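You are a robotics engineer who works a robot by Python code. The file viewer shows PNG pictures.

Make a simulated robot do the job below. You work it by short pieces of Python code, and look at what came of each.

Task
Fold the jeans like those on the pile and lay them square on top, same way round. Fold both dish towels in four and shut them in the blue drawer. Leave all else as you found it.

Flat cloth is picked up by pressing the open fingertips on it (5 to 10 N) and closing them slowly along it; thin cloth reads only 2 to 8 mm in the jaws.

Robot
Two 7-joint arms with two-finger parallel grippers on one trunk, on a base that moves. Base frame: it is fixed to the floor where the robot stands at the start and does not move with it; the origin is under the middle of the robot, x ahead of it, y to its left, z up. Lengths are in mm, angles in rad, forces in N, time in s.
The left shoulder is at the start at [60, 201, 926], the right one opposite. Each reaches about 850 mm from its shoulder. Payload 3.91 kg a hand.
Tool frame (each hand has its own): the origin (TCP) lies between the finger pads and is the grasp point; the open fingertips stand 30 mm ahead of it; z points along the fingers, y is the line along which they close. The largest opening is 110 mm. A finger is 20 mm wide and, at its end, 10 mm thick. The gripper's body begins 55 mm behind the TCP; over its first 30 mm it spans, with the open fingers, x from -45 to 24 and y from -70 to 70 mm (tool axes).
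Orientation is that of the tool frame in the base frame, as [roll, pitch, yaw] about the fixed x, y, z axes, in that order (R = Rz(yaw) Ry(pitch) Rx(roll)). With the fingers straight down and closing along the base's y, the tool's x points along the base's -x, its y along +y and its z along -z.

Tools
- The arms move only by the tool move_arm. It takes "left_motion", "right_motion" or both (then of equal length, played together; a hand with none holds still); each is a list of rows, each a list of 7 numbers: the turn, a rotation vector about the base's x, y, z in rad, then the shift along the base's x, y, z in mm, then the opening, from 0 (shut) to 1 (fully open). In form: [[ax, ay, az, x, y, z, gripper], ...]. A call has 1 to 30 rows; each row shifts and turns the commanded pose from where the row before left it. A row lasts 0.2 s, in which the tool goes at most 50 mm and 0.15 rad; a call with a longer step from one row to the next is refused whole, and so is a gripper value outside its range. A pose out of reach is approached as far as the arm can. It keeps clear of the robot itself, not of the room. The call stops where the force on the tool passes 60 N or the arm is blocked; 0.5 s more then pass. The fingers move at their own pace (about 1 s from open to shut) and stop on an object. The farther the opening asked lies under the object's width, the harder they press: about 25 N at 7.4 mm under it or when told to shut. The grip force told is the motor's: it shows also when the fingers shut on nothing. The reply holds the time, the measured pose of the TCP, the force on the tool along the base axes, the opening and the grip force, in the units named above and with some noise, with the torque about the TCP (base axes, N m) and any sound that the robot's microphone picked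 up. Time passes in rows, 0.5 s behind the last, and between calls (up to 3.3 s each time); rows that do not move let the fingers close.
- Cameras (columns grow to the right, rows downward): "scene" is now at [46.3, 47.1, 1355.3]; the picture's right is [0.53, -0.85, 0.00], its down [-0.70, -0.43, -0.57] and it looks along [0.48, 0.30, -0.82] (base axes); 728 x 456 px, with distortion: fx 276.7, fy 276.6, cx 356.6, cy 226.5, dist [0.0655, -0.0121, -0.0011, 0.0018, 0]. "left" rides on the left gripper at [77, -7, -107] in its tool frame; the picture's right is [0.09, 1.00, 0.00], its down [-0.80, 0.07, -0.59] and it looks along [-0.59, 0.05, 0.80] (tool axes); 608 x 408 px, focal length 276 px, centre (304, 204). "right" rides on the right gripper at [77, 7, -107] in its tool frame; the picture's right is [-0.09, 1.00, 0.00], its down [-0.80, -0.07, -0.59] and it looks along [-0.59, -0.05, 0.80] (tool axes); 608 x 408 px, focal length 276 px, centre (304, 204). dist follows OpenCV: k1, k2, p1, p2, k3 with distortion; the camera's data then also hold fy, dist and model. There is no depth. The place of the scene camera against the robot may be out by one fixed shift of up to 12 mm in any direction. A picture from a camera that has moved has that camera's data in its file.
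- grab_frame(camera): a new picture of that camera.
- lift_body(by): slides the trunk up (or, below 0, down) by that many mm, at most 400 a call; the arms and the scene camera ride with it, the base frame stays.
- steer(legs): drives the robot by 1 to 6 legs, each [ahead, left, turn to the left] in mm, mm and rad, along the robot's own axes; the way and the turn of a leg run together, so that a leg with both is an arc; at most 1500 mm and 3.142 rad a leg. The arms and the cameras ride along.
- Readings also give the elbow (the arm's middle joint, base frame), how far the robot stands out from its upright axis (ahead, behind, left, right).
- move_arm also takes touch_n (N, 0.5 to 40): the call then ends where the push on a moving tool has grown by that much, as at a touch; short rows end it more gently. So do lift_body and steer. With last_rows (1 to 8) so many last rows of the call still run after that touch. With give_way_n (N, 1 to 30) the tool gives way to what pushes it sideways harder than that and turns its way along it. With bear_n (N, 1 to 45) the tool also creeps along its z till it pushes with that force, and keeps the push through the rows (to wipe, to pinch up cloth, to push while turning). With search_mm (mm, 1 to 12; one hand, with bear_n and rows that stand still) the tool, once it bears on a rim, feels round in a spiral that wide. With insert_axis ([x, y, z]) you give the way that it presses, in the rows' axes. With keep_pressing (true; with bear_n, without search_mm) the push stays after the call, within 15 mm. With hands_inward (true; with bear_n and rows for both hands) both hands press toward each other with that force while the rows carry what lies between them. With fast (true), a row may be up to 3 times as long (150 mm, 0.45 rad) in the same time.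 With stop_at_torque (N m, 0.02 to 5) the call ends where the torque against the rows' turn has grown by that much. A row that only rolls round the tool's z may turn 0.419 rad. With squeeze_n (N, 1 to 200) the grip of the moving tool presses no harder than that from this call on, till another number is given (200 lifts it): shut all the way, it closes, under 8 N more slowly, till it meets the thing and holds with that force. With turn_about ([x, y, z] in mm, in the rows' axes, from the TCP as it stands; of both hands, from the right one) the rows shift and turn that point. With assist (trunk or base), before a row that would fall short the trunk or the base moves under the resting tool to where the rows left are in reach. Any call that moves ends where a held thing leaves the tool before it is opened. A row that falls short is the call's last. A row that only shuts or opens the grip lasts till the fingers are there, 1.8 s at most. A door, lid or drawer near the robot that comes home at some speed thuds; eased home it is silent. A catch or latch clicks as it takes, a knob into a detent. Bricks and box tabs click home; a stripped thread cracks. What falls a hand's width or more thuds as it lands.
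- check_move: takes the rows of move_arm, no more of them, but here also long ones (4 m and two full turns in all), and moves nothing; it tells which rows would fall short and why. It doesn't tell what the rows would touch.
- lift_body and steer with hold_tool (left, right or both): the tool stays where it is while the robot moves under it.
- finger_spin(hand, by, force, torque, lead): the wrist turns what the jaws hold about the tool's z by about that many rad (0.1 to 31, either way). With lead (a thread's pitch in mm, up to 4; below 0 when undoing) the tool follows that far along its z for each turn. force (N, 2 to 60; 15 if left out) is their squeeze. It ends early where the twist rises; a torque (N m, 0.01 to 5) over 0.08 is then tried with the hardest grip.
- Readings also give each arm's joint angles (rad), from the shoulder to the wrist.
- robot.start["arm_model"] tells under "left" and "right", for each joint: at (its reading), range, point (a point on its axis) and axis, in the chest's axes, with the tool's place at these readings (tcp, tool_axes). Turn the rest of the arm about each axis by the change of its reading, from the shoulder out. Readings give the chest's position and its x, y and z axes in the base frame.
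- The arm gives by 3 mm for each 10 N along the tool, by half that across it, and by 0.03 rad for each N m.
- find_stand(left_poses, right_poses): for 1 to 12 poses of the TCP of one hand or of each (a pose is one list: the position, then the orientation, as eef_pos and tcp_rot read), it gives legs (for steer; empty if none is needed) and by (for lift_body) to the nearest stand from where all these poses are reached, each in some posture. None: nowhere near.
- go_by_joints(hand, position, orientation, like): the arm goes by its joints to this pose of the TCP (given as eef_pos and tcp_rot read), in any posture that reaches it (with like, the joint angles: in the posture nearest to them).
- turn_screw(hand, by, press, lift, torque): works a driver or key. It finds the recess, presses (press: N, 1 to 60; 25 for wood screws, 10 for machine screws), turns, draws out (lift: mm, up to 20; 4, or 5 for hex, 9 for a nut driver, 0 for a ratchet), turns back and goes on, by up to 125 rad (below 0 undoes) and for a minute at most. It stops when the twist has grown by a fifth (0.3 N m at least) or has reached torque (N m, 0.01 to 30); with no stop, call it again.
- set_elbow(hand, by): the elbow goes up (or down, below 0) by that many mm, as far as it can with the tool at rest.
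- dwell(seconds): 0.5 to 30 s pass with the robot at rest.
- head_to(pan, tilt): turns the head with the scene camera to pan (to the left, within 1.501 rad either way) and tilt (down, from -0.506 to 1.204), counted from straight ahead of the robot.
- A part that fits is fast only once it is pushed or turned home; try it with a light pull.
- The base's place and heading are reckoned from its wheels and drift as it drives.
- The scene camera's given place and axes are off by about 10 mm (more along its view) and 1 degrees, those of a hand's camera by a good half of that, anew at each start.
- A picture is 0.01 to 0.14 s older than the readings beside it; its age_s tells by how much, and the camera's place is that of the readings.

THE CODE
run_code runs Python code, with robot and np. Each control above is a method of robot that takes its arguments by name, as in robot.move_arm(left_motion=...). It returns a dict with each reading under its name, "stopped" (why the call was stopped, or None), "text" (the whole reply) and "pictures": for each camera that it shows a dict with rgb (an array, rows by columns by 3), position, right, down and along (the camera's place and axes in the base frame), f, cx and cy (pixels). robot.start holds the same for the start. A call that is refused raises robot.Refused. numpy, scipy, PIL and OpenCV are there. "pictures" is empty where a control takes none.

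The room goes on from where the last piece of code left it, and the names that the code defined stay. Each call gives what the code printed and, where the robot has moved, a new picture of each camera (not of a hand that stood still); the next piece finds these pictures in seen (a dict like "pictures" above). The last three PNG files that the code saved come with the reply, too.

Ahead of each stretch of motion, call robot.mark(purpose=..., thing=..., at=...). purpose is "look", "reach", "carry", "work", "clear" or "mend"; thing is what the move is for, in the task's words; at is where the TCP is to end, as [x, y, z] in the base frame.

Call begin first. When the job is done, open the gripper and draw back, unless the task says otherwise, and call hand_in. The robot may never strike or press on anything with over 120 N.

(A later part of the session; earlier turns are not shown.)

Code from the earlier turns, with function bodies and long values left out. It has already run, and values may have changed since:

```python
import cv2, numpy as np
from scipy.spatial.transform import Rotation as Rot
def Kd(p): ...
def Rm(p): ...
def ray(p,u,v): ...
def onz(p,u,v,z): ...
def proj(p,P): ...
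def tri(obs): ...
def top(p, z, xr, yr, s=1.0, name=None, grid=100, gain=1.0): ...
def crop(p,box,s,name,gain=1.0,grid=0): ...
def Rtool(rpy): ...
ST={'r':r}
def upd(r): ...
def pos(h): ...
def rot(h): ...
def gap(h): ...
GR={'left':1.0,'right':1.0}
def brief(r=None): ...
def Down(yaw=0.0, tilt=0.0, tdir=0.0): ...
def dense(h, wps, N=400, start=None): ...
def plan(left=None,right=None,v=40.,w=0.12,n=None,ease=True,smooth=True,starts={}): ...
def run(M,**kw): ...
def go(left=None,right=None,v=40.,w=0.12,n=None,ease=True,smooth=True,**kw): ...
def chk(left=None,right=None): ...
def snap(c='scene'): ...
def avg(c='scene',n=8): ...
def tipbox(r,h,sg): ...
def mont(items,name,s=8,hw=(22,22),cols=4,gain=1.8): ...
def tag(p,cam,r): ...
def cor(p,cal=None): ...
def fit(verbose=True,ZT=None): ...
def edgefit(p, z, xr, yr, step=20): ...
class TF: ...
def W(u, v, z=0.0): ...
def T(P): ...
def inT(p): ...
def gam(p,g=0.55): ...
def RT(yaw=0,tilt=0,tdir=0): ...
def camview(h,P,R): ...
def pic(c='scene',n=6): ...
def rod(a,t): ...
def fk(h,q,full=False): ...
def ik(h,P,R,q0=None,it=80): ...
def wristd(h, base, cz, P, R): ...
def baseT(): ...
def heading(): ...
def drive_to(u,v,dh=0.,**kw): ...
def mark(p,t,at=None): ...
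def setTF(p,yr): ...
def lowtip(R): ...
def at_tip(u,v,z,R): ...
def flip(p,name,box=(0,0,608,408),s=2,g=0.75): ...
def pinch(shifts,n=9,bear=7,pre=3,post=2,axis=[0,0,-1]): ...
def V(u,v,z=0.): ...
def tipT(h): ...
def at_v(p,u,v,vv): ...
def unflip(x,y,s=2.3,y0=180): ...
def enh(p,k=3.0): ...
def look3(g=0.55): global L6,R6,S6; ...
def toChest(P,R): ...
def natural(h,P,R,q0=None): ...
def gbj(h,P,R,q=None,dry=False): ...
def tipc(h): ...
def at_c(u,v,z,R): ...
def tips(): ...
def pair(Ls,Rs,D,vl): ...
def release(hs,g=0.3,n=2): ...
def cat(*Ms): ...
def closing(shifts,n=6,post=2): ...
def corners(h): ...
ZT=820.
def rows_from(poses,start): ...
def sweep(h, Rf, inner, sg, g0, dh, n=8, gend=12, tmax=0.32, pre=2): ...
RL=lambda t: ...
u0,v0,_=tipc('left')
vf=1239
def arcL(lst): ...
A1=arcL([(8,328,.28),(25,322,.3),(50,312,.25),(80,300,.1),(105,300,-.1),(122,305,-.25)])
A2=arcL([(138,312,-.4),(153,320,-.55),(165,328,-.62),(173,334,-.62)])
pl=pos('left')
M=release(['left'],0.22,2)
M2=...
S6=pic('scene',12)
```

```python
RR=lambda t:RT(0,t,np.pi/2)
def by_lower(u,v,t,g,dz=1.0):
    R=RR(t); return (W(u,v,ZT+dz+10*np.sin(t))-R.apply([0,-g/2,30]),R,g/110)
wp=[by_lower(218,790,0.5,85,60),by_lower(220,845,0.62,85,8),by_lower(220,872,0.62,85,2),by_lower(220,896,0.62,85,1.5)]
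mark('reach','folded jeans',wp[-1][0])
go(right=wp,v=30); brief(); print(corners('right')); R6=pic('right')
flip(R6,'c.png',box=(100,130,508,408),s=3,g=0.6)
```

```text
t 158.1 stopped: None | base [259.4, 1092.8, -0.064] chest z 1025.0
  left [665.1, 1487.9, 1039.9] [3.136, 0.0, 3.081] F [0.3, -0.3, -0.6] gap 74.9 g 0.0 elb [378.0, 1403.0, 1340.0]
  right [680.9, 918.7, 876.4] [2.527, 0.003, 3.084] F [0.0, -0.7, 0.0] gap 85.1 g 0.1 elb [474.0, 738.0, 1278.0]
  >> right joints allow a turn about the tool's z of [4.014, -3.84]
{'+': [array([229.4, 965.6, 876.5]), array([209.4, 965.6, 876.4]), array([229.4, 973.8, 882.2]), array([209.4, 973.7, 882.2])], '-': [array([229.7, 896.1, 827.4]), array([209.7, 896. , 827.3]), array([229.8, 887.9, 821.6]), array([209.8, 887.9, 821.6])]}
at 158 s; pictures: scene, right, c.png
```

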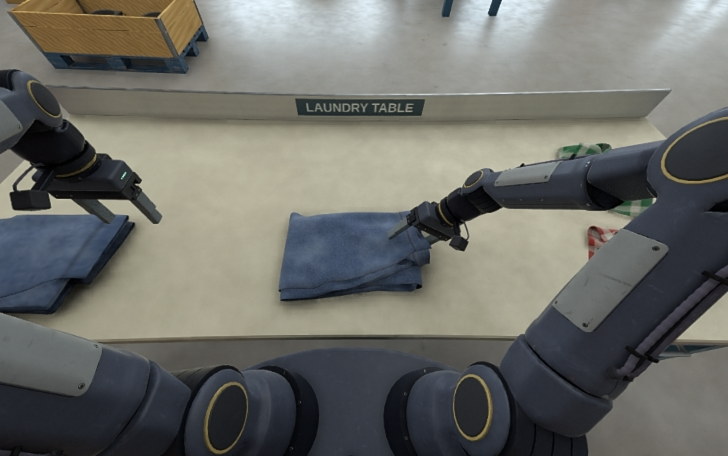

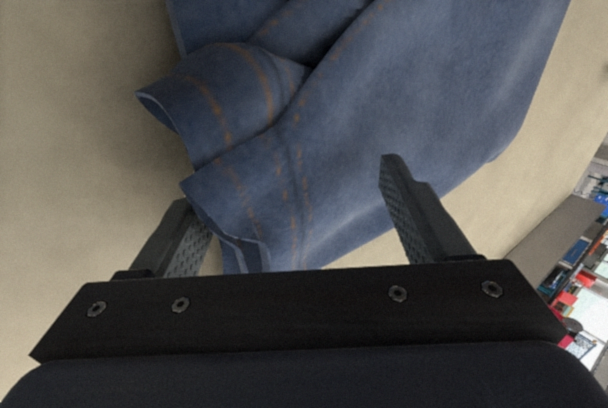

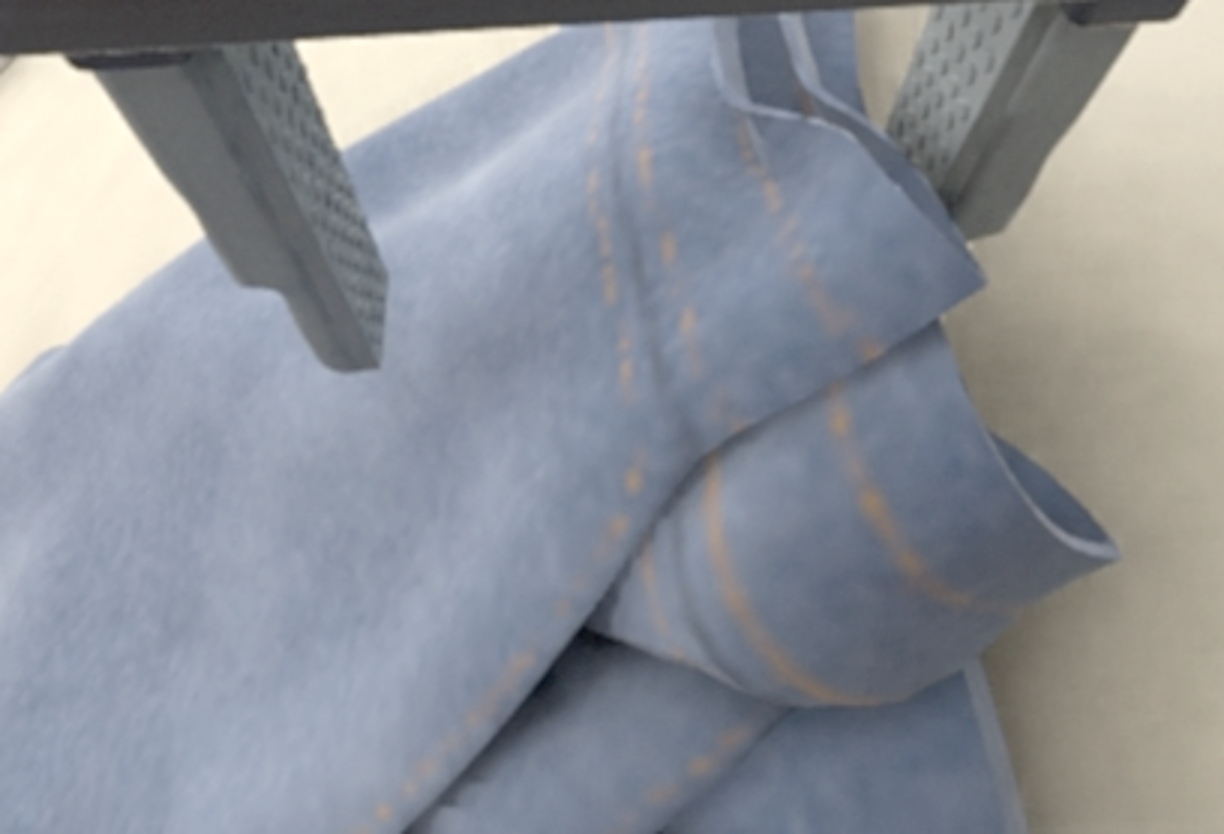

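```python
def by_tips(u,vl,vu,zu):
    t=0.3
    for i in range(5):
        zl=ZT+1+10*np.sin(t); t=np.arctan2(zu-zl,vu-vl)
    return by_lower(u,vl,t,np.hypot(zu-zl,vu-vl))
ps=[by_tips(220,*a) for a in [(897,964,865),(898,962,854),(900,961,845),(903,960,838.5),(910,960,838),(918,960,838),(926,960,838),(933,960,838),(940,960,838)]]
ps+=[(ps[-1][0],ps[-1][1],0.1),(ps[-1][0],ps[-1][1],0.),(ps[-1][0],ps[-1][1],0.)]
rows=rows_from(ps,(pos('right'),rot('right'))); print(np.array(rows).round(2))
mark('work','folded jeans',ps[-1][0])
run({'right_motion':rows}); brief(); tips(); print(corners('right')); R6=pic('right')
flip(R6,'c.png',box=(100,130,508,408),s=3,g=0.6)
```

```text
[[-0.09  0.01 -0.    0.59  1.86 -4.95  0.7 ]
 [-0.1   0.01  0.    0.13  2.24 -4.55  0.64]
 [-0.1   0.01  0.    0.19  3.16 -3.89  0.59]
 [-0.07  0.   -0.    0.18  3.05 -2.97  0.54]
 [ 0.02 -0.   -0.    0.17  2.88 -0.32  0.47]
 [ 0.04 -0.    0.    0.17  2.82 -0.17  0.4 ]
 [ 0.06 -0.   -0.    0.15  2.44 -0.3   0.33]
 [ 0.07 -0.    0.    0.1   1.66 -0.48  0.27]
 [ 0.1  -0.01  0.    0.06  0.95 -0.92  0.21]
 [ 0.    0.    0.    0.    0.    0.    0.1 ]
 [ 0.    0.    0.    0.    0.    0.    0.  ]
 [ 0.    0.    0.    0.    0.    0.    0.  ]]
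t 160.8 stopped: None | base [259.4, 1092.8, -0.064] chest z 1025.1
  left [664.9, 1488.0, 1039.8] [3.136, 0.0, 3.081] F [0.3, -0.2, -0.4] gap 74.9 g 0.0 elb [378.0, 1403.0, 1340.0]
  right [683.3, 938.4, 860.9] [2.602, 0.003, 3.077] F [-0.4, -3.6, 10.5] gap 22.9 g 24.5 elb [489.0, 754.0, 1275.0]
  >> left_mean force [0.13, -0.43, -0.37]
  >> right_mean force [0.09, -2.95, 9.47]
  >> right joints allow a turn about the tool's z of [4.014, -3.84]
left tip [ 169.38  1481.006 1009.8  ] gap 74.9 g 0.0 F [0.3, -0.2, -0.4]
right tip [220.887 948.748 835.163] gap 22.9 g 24.5 F [-0.4, -3.6, 10.5]
{'+': [array([230.9, 958.5, 841.1]), array([210.9, 958.6, 841. ]), array([230.9, 967.1, 846.2]), array([210.9, 967.2, 846.2])], '-': [array([230.9, 938.9, 829.3]), array([210.9, 939. , 829.2]), array([230.8, 930.3, 824.2]), array([210.8, 930.4, 824.1])]}
at 162 s; pictures: scene, right, c.png
```

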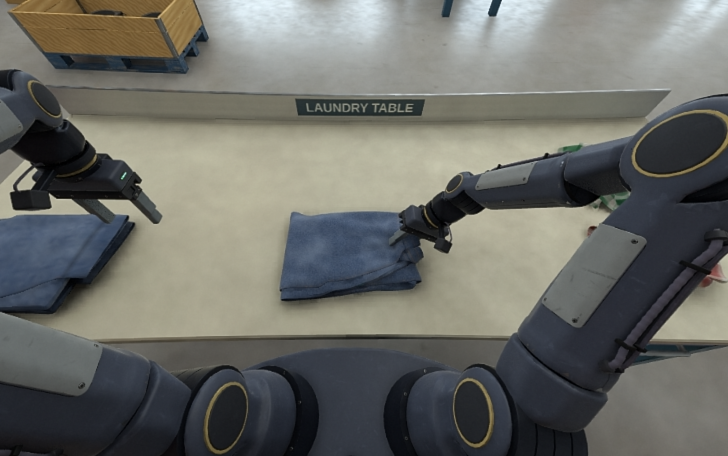

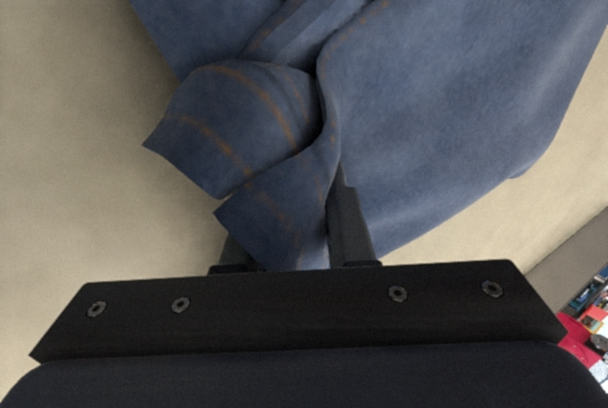

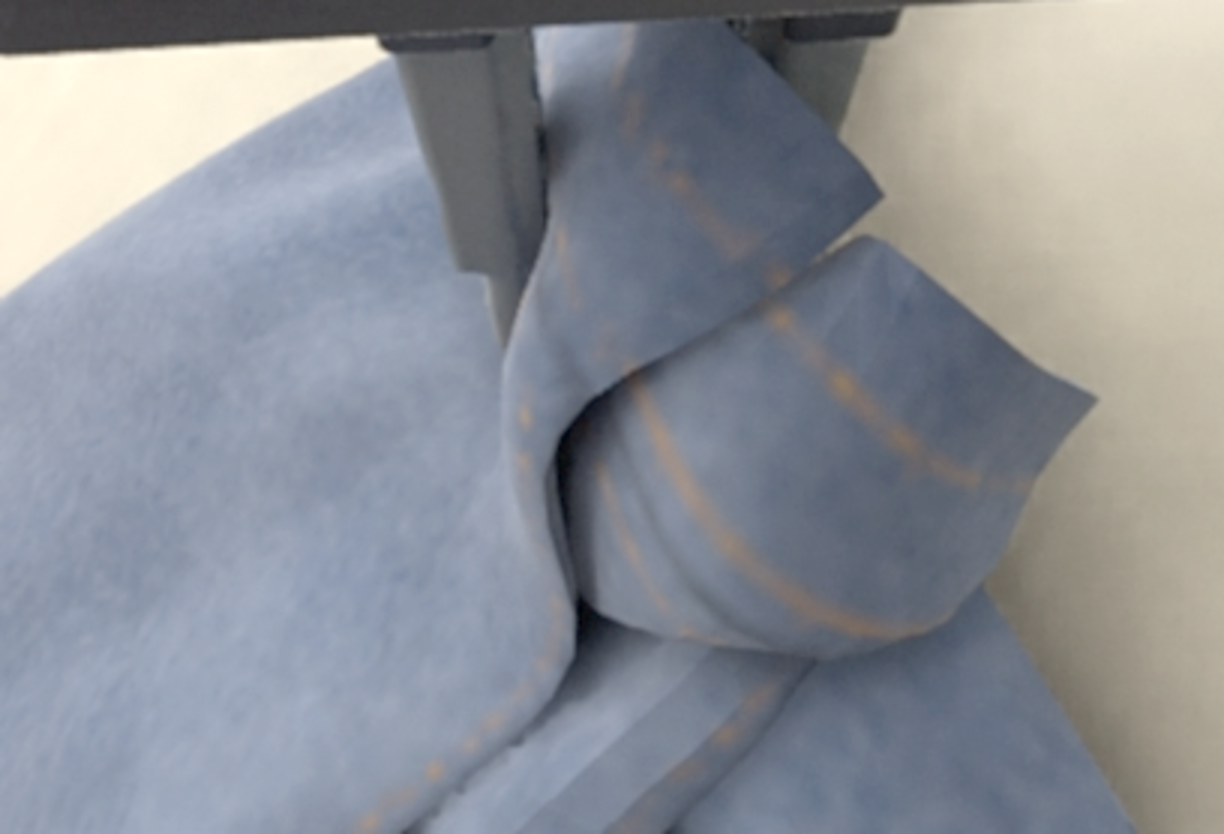

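```python
u0,v0,z0=tipc('right'); vf=1228
def arcR(lst,u0,vf,zb):
    o=[]
    for th,rad,t in lst:
        R=RR(t); o.append((at_c(u0,vf-rad*np.cos(np.radians(th)),zb+rad*np.sin(np.radians(th)),R),R,0))
    return o
mark('carry','folded jeans',at_c(191,1720,900,RR(.6)))
go(right=arcR([(8,279,.56),(22,277,.56),(42,272,.52)],u0,vf,835),v=24); tips(); S6=pic('scene',10)
crop(gam(S6,0.7),(250,140,490,310),5,'a.png',gain=1.2,grid=20)
```

```text
left tip [ 169.661 1481.324 1009.7  ] gap 74.9 g 0.1 F [0.3, -0.7, -0.3]
right tip [ 220.358 1027.92  1014.29 ] gap 20.3 g 23.6 F [-0.1, 0.4, -4.3]
at 165 s; pictures: scene, right, a.png
```

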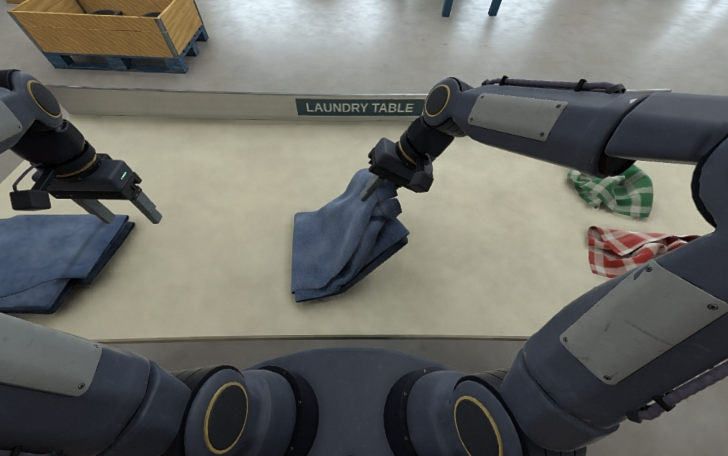

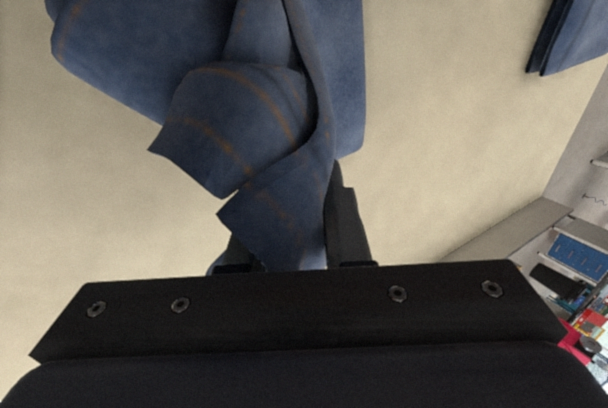

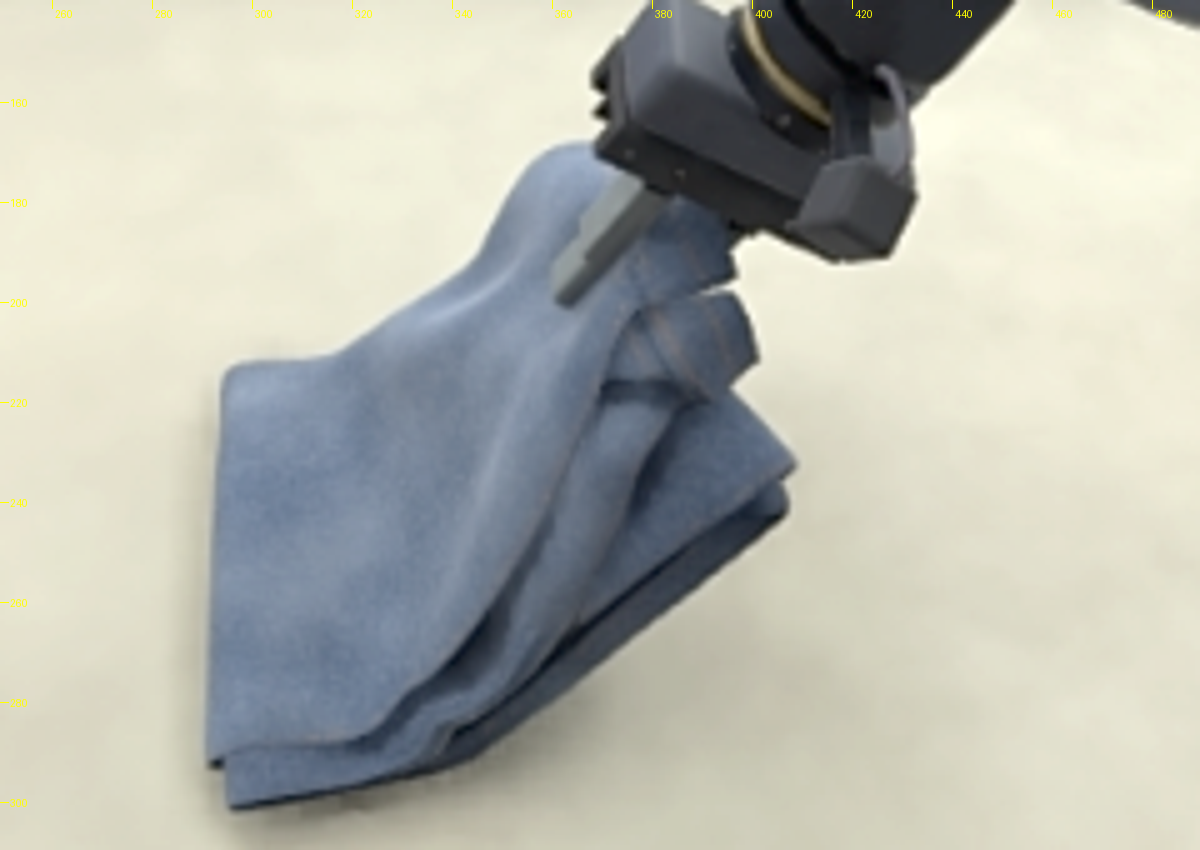

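```python
R=RR(0.35)
go(right=[(at_c(218,1085,1062,RR(.45)),RR(.45),0),(at_c(215,1150,1100,R),R,0),(at_c(215,1180,1118,R),R,0)],left=[(at_c(150,1520,1005,RT()),),(at_c(130,1560,1000,RT()),),(at_c(115,1590,995,RT()),)],v=24); tips()
upd(robot.lift_body(by=120)); tips()
S6=pic('scene',8); crop(gam(S6,0.7),(230,100,470,310),4,'a.png',gain=1.2,grid=20)
```

```text
left tip [ 114.749 1589.763  994.4  ] gap 74.9 g 0.2 F [0.1, -0.6, -0.6]
right tip [ 214.852 1179.748 1117.404] gap 19.7 g 21.9 F [0.1, -0.7, -5.5]
left tip [ 115.336 1589.999 1114.3  ] gap 74.9 g 0.1 F [0.1, -0.4, -0.5]
right tip [ 215.844 1179.908 1236.004] gap 19.7 g 22.5 F [0.1, 0.4, -5.7]
at 171 s; pictures: scene, right, left, a.png
```

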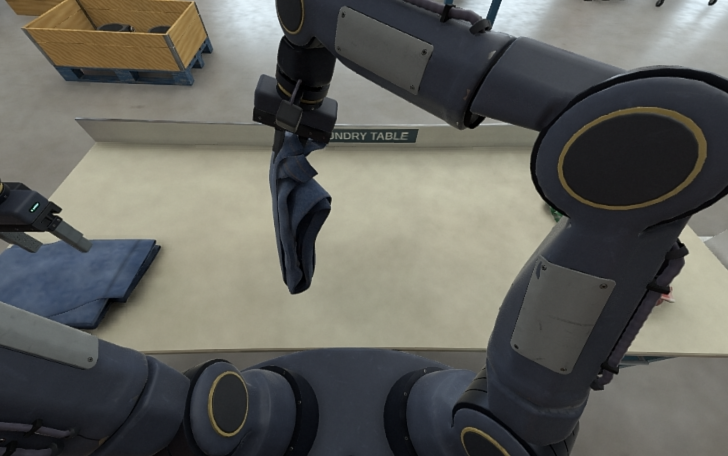

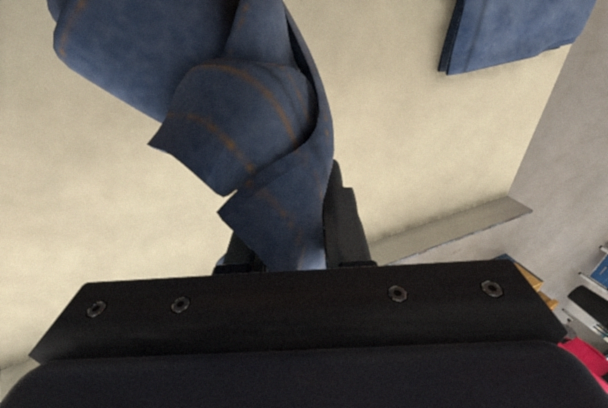

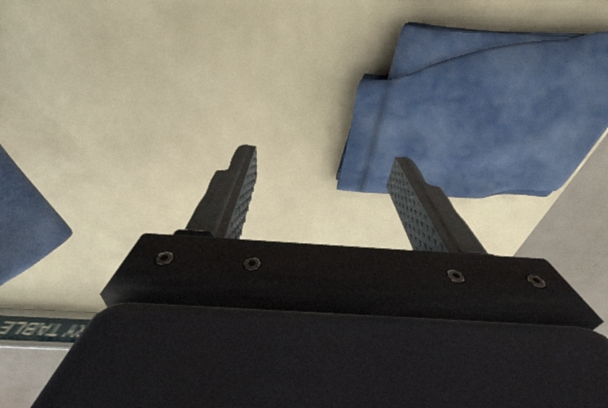

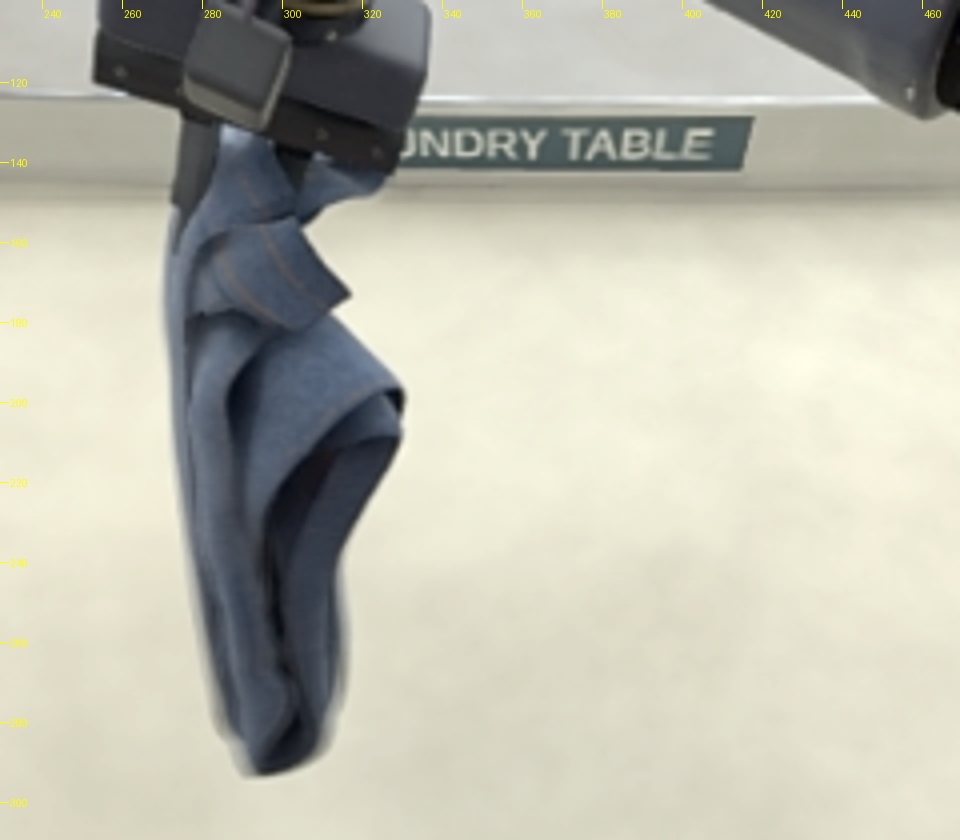

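```python
drive_to(-300,1720); brief(); print(baseT())
S7=pic('scene',8); setTF(S7,(1350,2050)); L7=pic('left')
top(inT(gam(S7,0.75)),870,(-50,400),(1550,2150),2,'a.png',gain=1.15,grid=50); tips()
```

```text
t 177.5 stopped: None | base [211.2, 1745.5, -0.053] chest z 1144.7
  left [563.5, 2258.4, 1144.6] [3.138, 0.0, 3.096] F [0.4, -0.3, -0.4] gap 74.9 g 0.0 elb [335.0, 2068.0, 1455.0]
  right [644.4, 1834.9, 1265.5] [2.792, 0.004, 3.094] F [-0.2, -0.1, -5.3] gap 19.7 g 21.8 elb [413.0, 1547.0, 1447.0]
(array([-298.96 , 1710.638,    0.   ]), np.float64(0.0070671100988096425))
TF -0.05642097467022506 [414.173  20.      0.   ] 19 0.5198251903265833
left tip [  22.862 2243.367 1114.6  ] gap 74.9 g 0.0 F [0.4, -0.3, -0.4]
right tip [ 127.538 1835.271 1237.315] gap 19.7 g 21.8 F [-0.2, -0.1, -5.3]
at 179 s; pictures: scene, right, left, a.png
```

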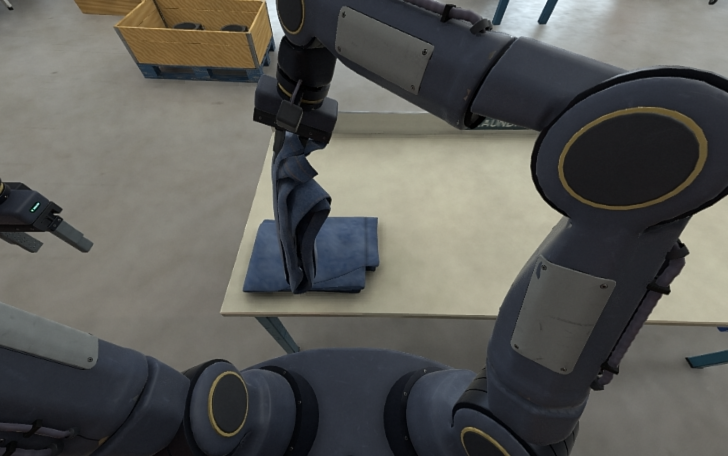

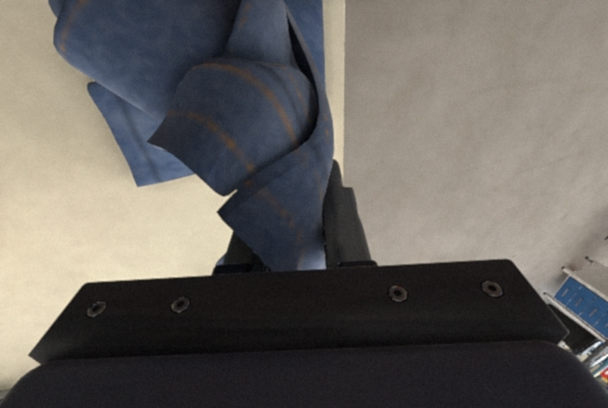

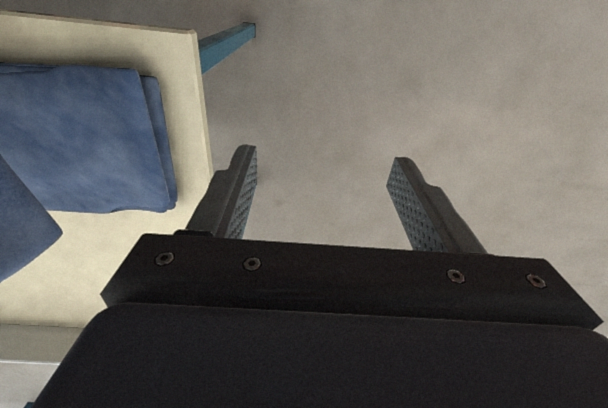

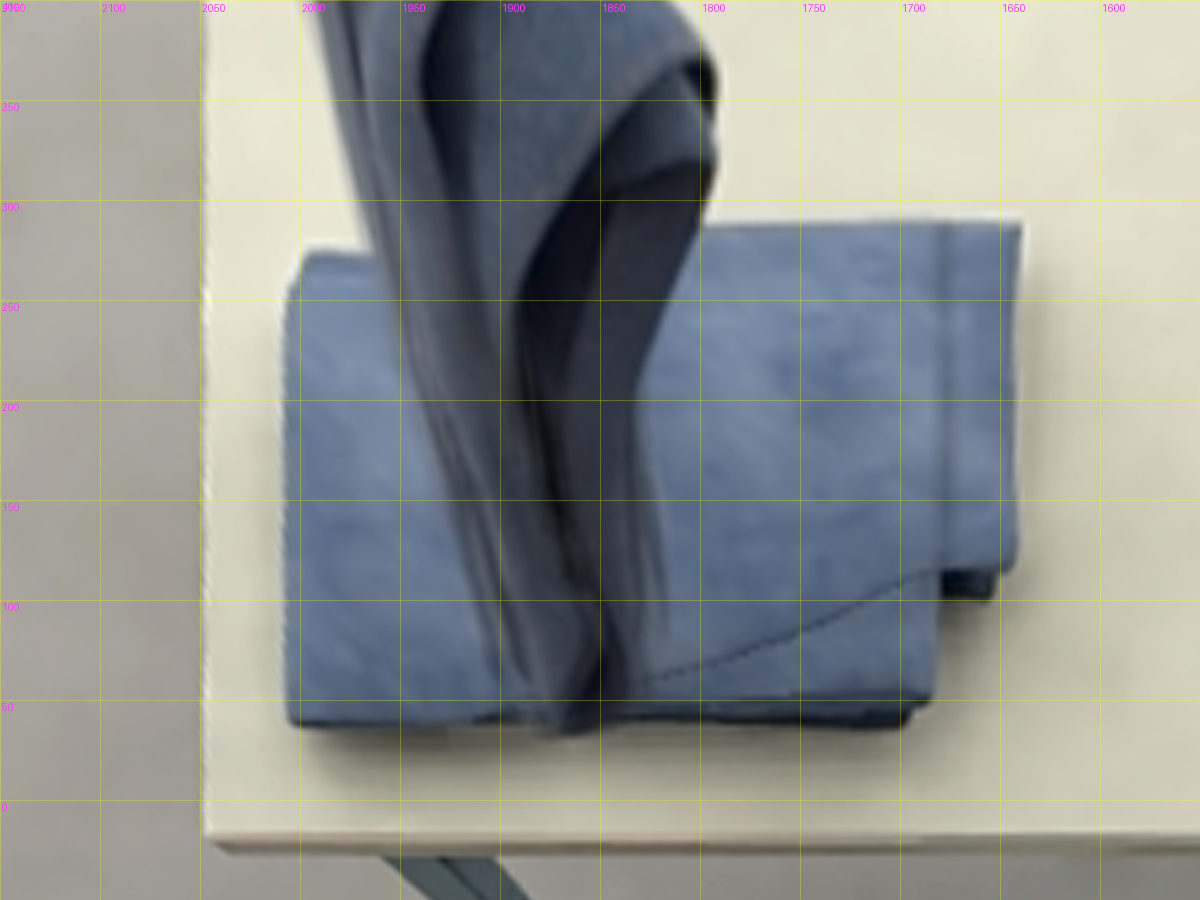

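```python
s7,l7=inT(S7),inT(L7)
a=proj(s7,[[40,2006,870],[274,1997,870],[289,1640,870],[35,1865,870]]); print(a)
print(tri([(s7,*a[0]),(l7,137.5,68)]),tri([(s7,*a[1]),(l7,163,212)]))
print(tri([(s7,*a[2]),(inT(tag(dict(seen['right']),'right',ST['r'])),138,186)]))
print('far bottom corner',at_v(l7,63,233,1835),at_v(l7,63,233,1850),'near bottom',at_v(s7,*a[3],1835),at_v(s7,*a[3],1850),onz(s7,*a[3],955))
crop(gam(L7,0.7),(0,0,240,300),3,'b.png',gain=1.1,grid=20)
```

```text
[[242.366 290.33 ]
 [263.791 219.248]
 [377.133 216.838]
 [295.887 292.297]]
(array([  43.505, 2012.359,  855.075]), [2.365845634527851, 2.365845634527756]) (array([ 280.522, 2000.708,  860.669]), [0.26830518327821773, 0.26830518327822067])
(array([ 302.808, 1639.087,  850.01 ]), [1.4396252864652797, 1.4396252864654673])
far bottom corner [ 317.703 1835.     893.903] [ 303.489 1850.     907.756] near bottom [ -18.975 1835.    1006.363] [   8.012 1850.     938.181] [   1.355 1846.3    955.   ]
at 179 s; pictures: b.png
```

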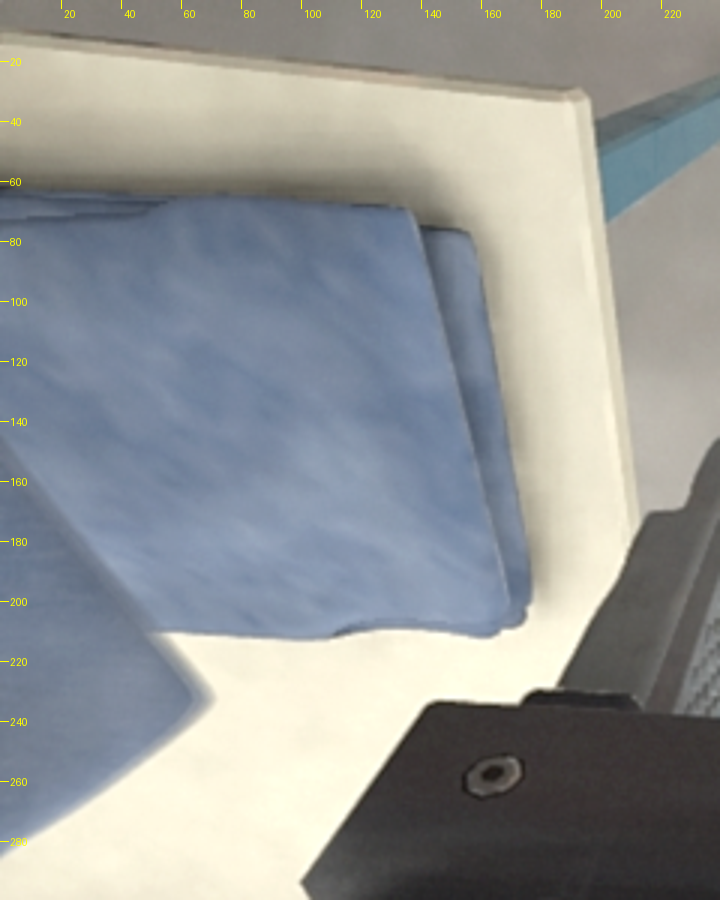

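```python
def RRy(t,y): return Rot.from_euler('z',y)*RR(t)
R=RRy(0.5,-0.1)
wp=[(at_c(150,1930,1215,R),R,0),(at_c(165,1995,1180,R),R,0)]
chk(right=wp+[(at_c(165,1995,1140,R),R,0),(at_c(190,1725,885,RR(.65)),RR(.65),0)])
go(right=wp,v=18); tips()
obs=[]
for i in range(3):
    S7=tag(snap('scene'),'scene',ST['r']); L7=tag(snap('left'),'left',ST['r']); obs.append((S7,L7))
crop(gam(S7,0.7),(190,120,400,320),4.5,'a.png',gain=1.1,grid=20); crop(gam(L7,0.7),(0,0,260,300),3,'b.png',gain=1.1,grid=20)
```

```text
every row is in reach
left tip [  22.885 2242.967 1114.8  ] gap 74.9 g 0.0 F [0.0, -0.2, -0.6]
right tip [ 165.125 1994.414 1179.381] gap 19.5 g 22.1 F [0.3, -0.2, -5.4]
at 185 s; pictures: scene, right, a.png, b.png
```

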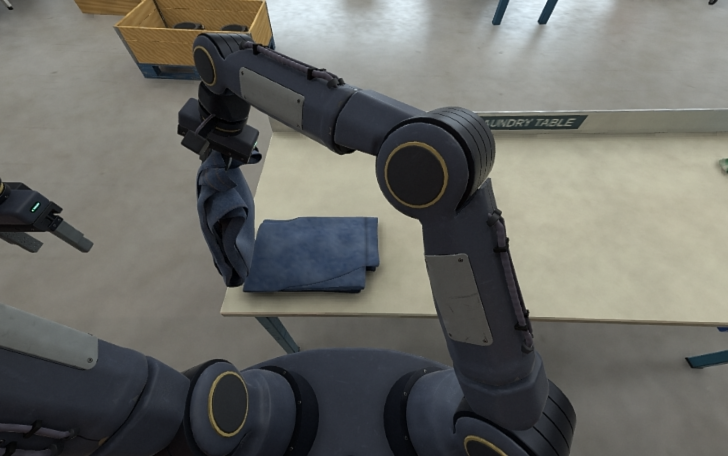

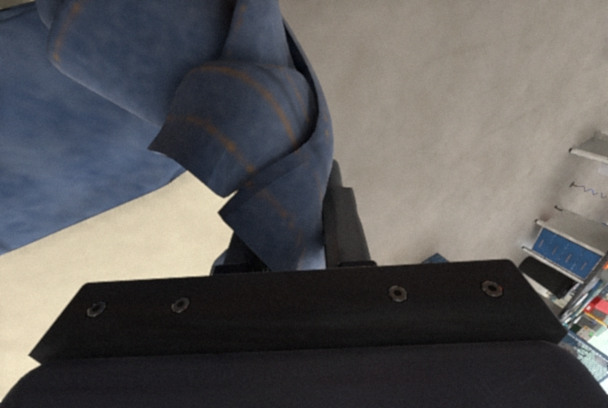

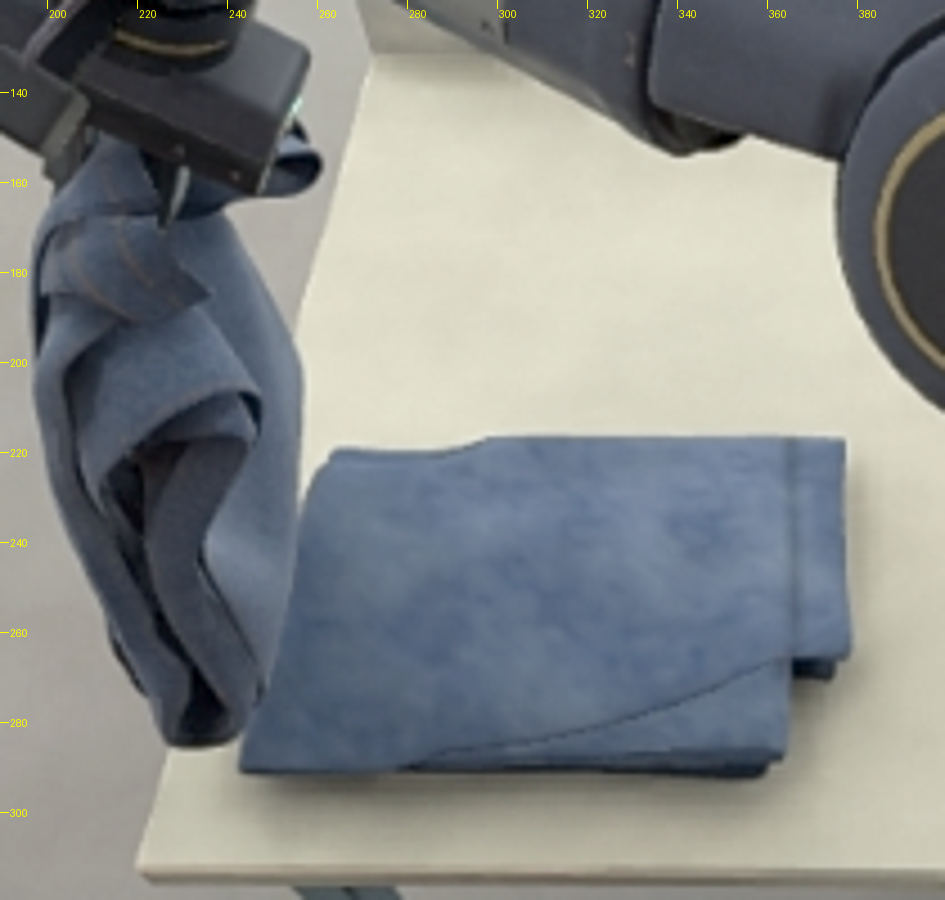

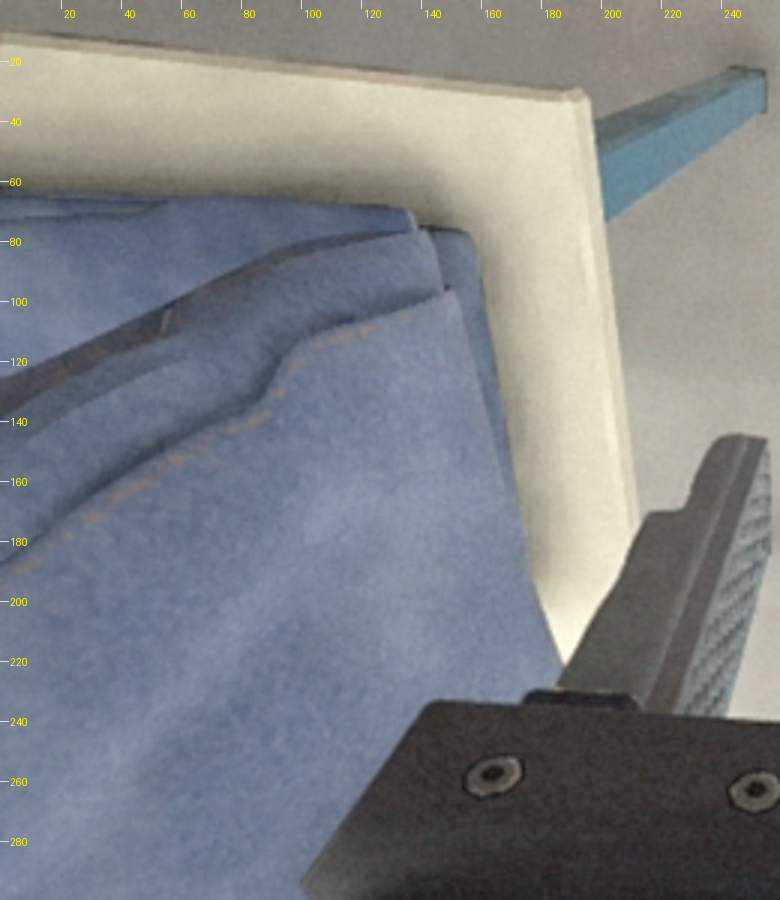

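```python
print(tri([(inT(S7),233,285),(inT(L7),140,77)]))
wp=[]
for u,v,z,t,y in [(165,1972,1148,.5,-.1),(168,1915,1112,.5,-.08),(175,1850,1070,.55,-.05),(182,1790,1010,.6,-.02),(187,1752,950,.65,0),(189,1738,915,.7,0)]:
    R=RRy(t,y); wp.append((at_c(u,v,z,R),R,0))
go(right=wp,v=22); tips(); S7=pic('scene',8); L7=pic('left')
top(inT(gam(S7,0.75)),885,(-50,400),(1550,2150),2,'a.png',gain=1.15,grid=50); crop(gam(L7,0.7),(0,0,260,300),3,'b.png',gain=1.1,grid=20)
```

```text
(array([  46.821, 2028.226,  883.822]), [2.132713430638246, 2.1327134306383173])
left tip [  22.902 2242.668 1114.9  ] gap 74.9 g 0.1 F [-0.1, 0.0, -0.5]
right tip [ 188.32  1738.162  916.224] gap 19.0 g 20.1 F [0.3, 1.2, -1.0]
at 194 s; pictures: scene, right, a.png, b.png
```

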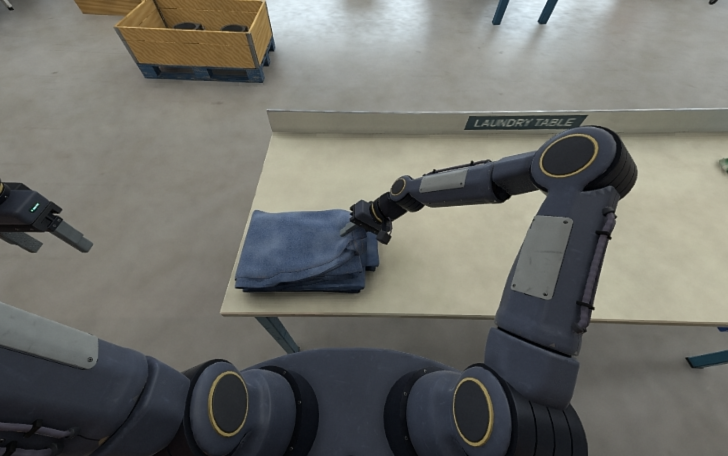

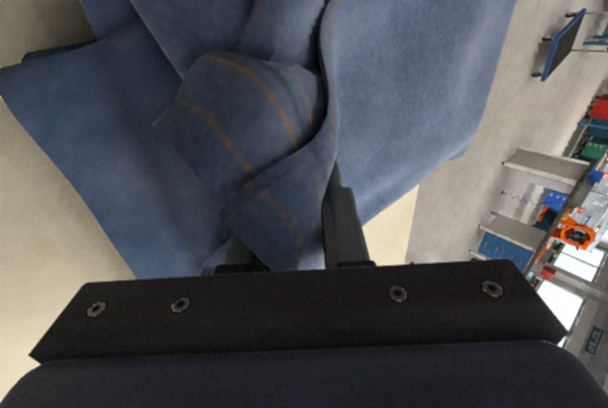

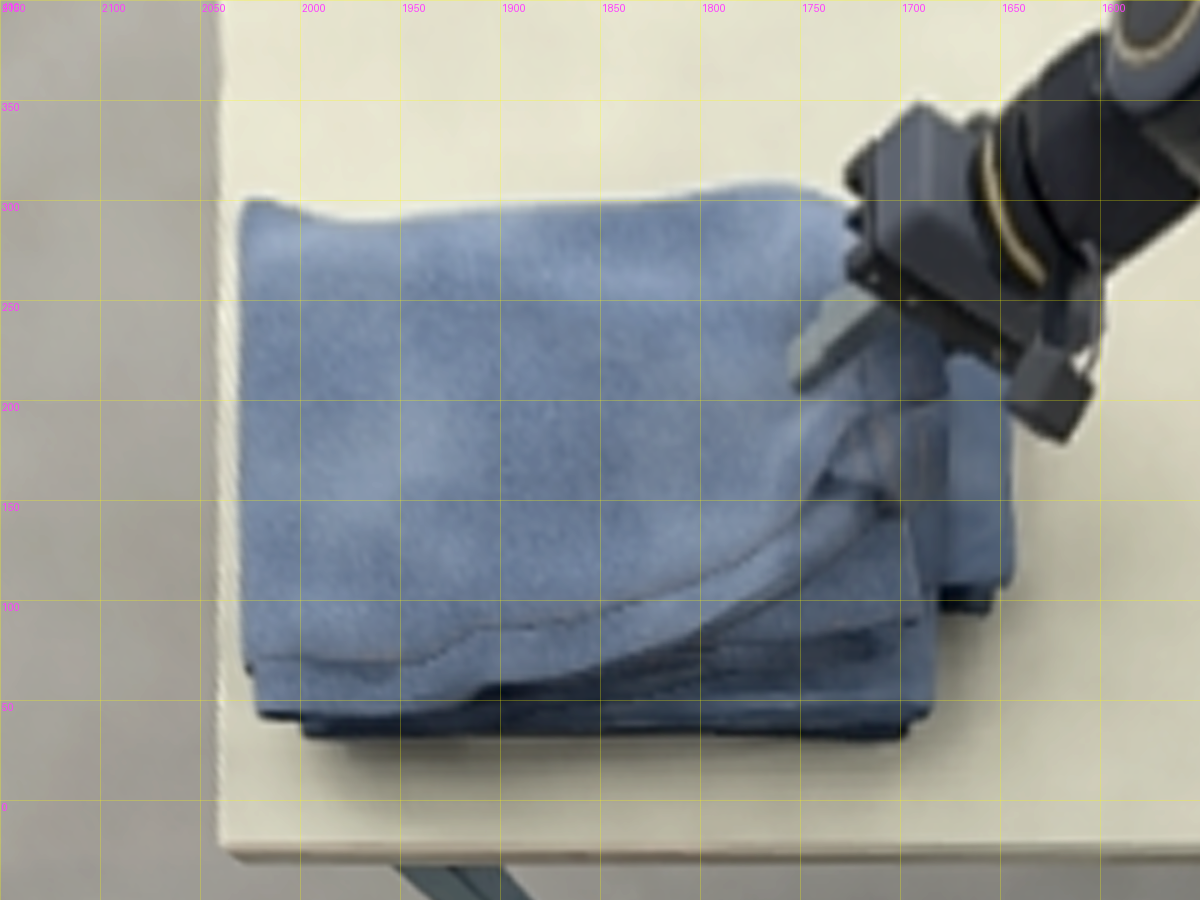

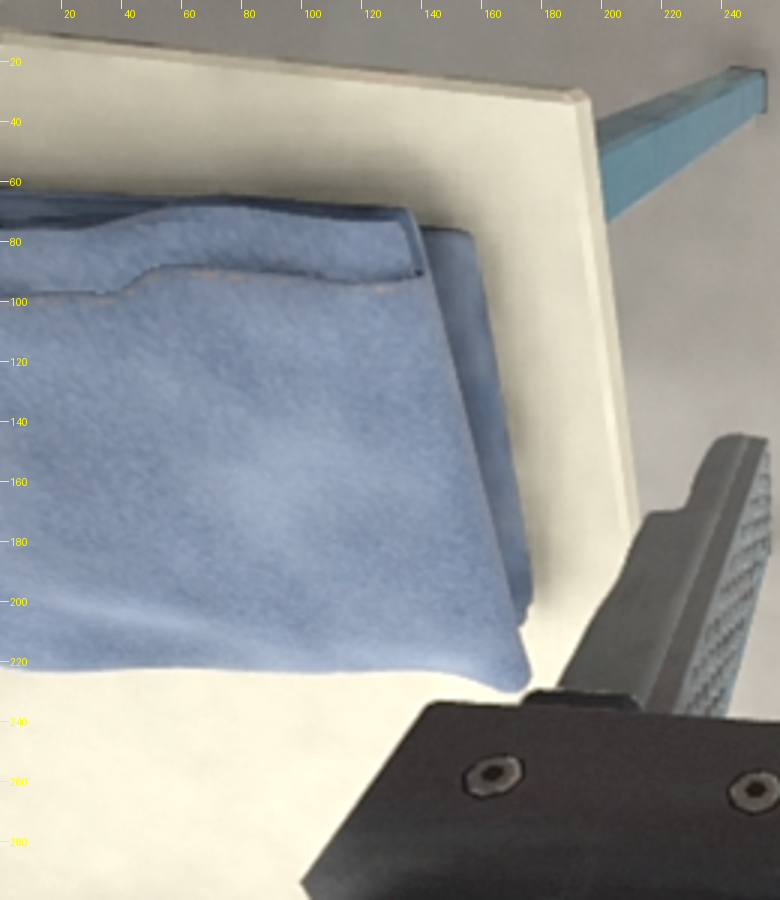

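```python
R=RR(0.7)
go(right=[(at_c(186,1722,902,R),R,0),(at_c(184,1716,886,R),R,0)],v=10); tips()
S7=pic('scene',4); top(inT(gam(S7,0.75)),885,(-50,400),(1550,2150),2,'a.png',gain=1.15,grid=50)
```

```text
left tip [  22.38  2243.039 1114.9  ] gap 74.9 g 0.0 F [0.2, -0.3, -0.8]
right tip [ 185.614 1718.173  892.3  ] gap 19.5 g 21.5 F [1.6, 4.6, 12.7]
at 197 s; pictures: scene, right, a.png
```

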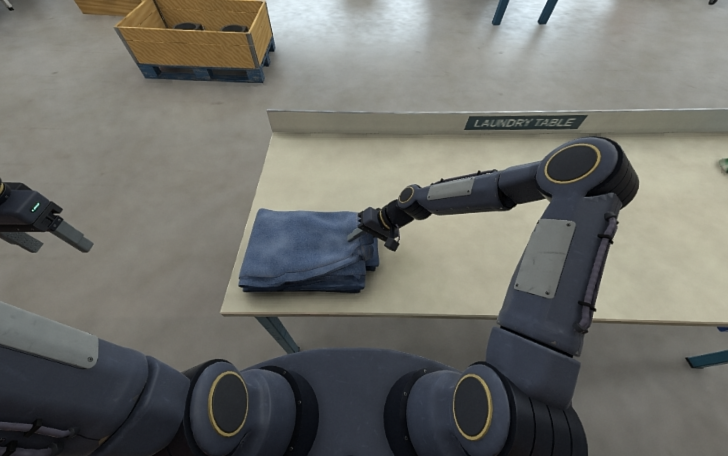

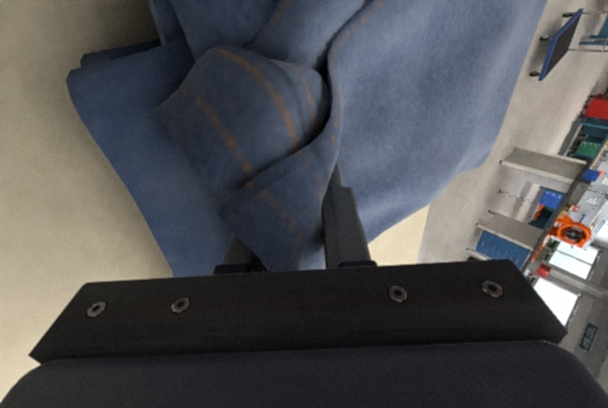

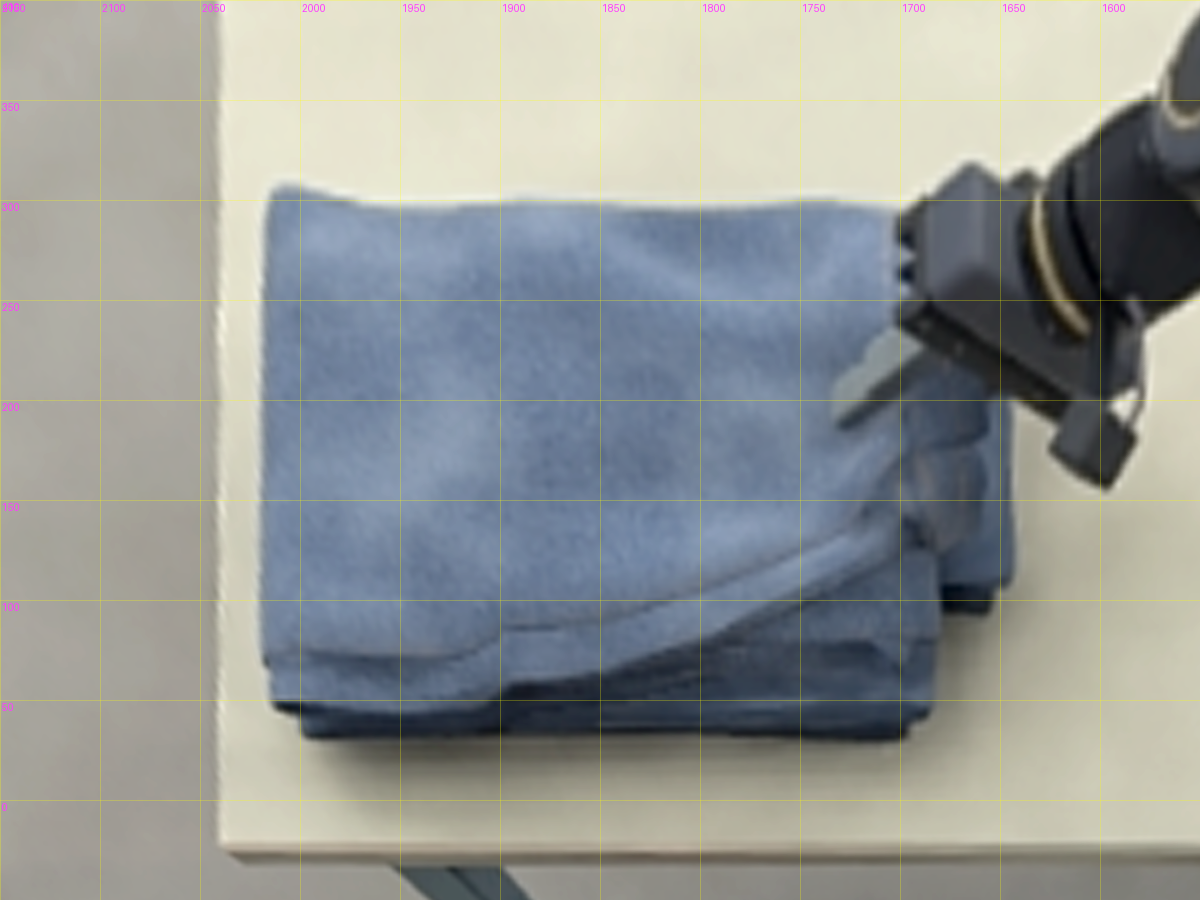

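```python
mark('clear','folded jeans',at_c(120,1330,1010,RT()))
pr=pos('right')
M={'right_motion':[[0,0,0,*map(float,V(0,0,8)),0.18],[0,0,0,*map(float,V(0,4,5)),0.3],[0,0,0,*map(float,V(0,4,5)),0.42]]}; GR['right']=0.42
st=(pr+V(0,6,12),rot('right'),0.42)
M2=plan(right=[(st[0]+V(0,-45,2),None,0.42),(st[0]+V(0,-100,22),None,0.45),(at_c(140,1480,1000,RR(.3)),RR(.3),0.6),(at_c(120,1330,1030,RT()),RT(),0.6)],v=32,starts={'right':st})
run(cat(M,M2)); brief()
S7=pic('scene',10); L7=pic('left')
top(inT(gam(S7,0.75)),895,(-50,400),(1550,2150),2,'a.png',gain=1.15,grid=50); crop(gam(S7,0.7),(220,190,400,310),7,'b.png',gain=1.15,grid=20)
```

```text
t 201.6 stopped: None | base [211.2, 1745.5, -0.053] chest z 1144.7
  left [563.4, 2257.1, 1145.3] [3.136, 0.0, 3.096] F [0.0, -0.1, -0.6] gap 74.9 g 0.2 elb [335.0, 2068.0, 1455.0]
  right [607.8, 1341.3, 1059.5] [-3.126, -0.007, 3.086] F [0.2, 0.0, 0.1] gap 64.8 g 0.0 elb [348.0, 1387.0, 1433.0]
  >> right joints allow a turn about the tool's z of [4.363, -3.142]
at 202 s; pictures: scene, right, a.png, b.png
```

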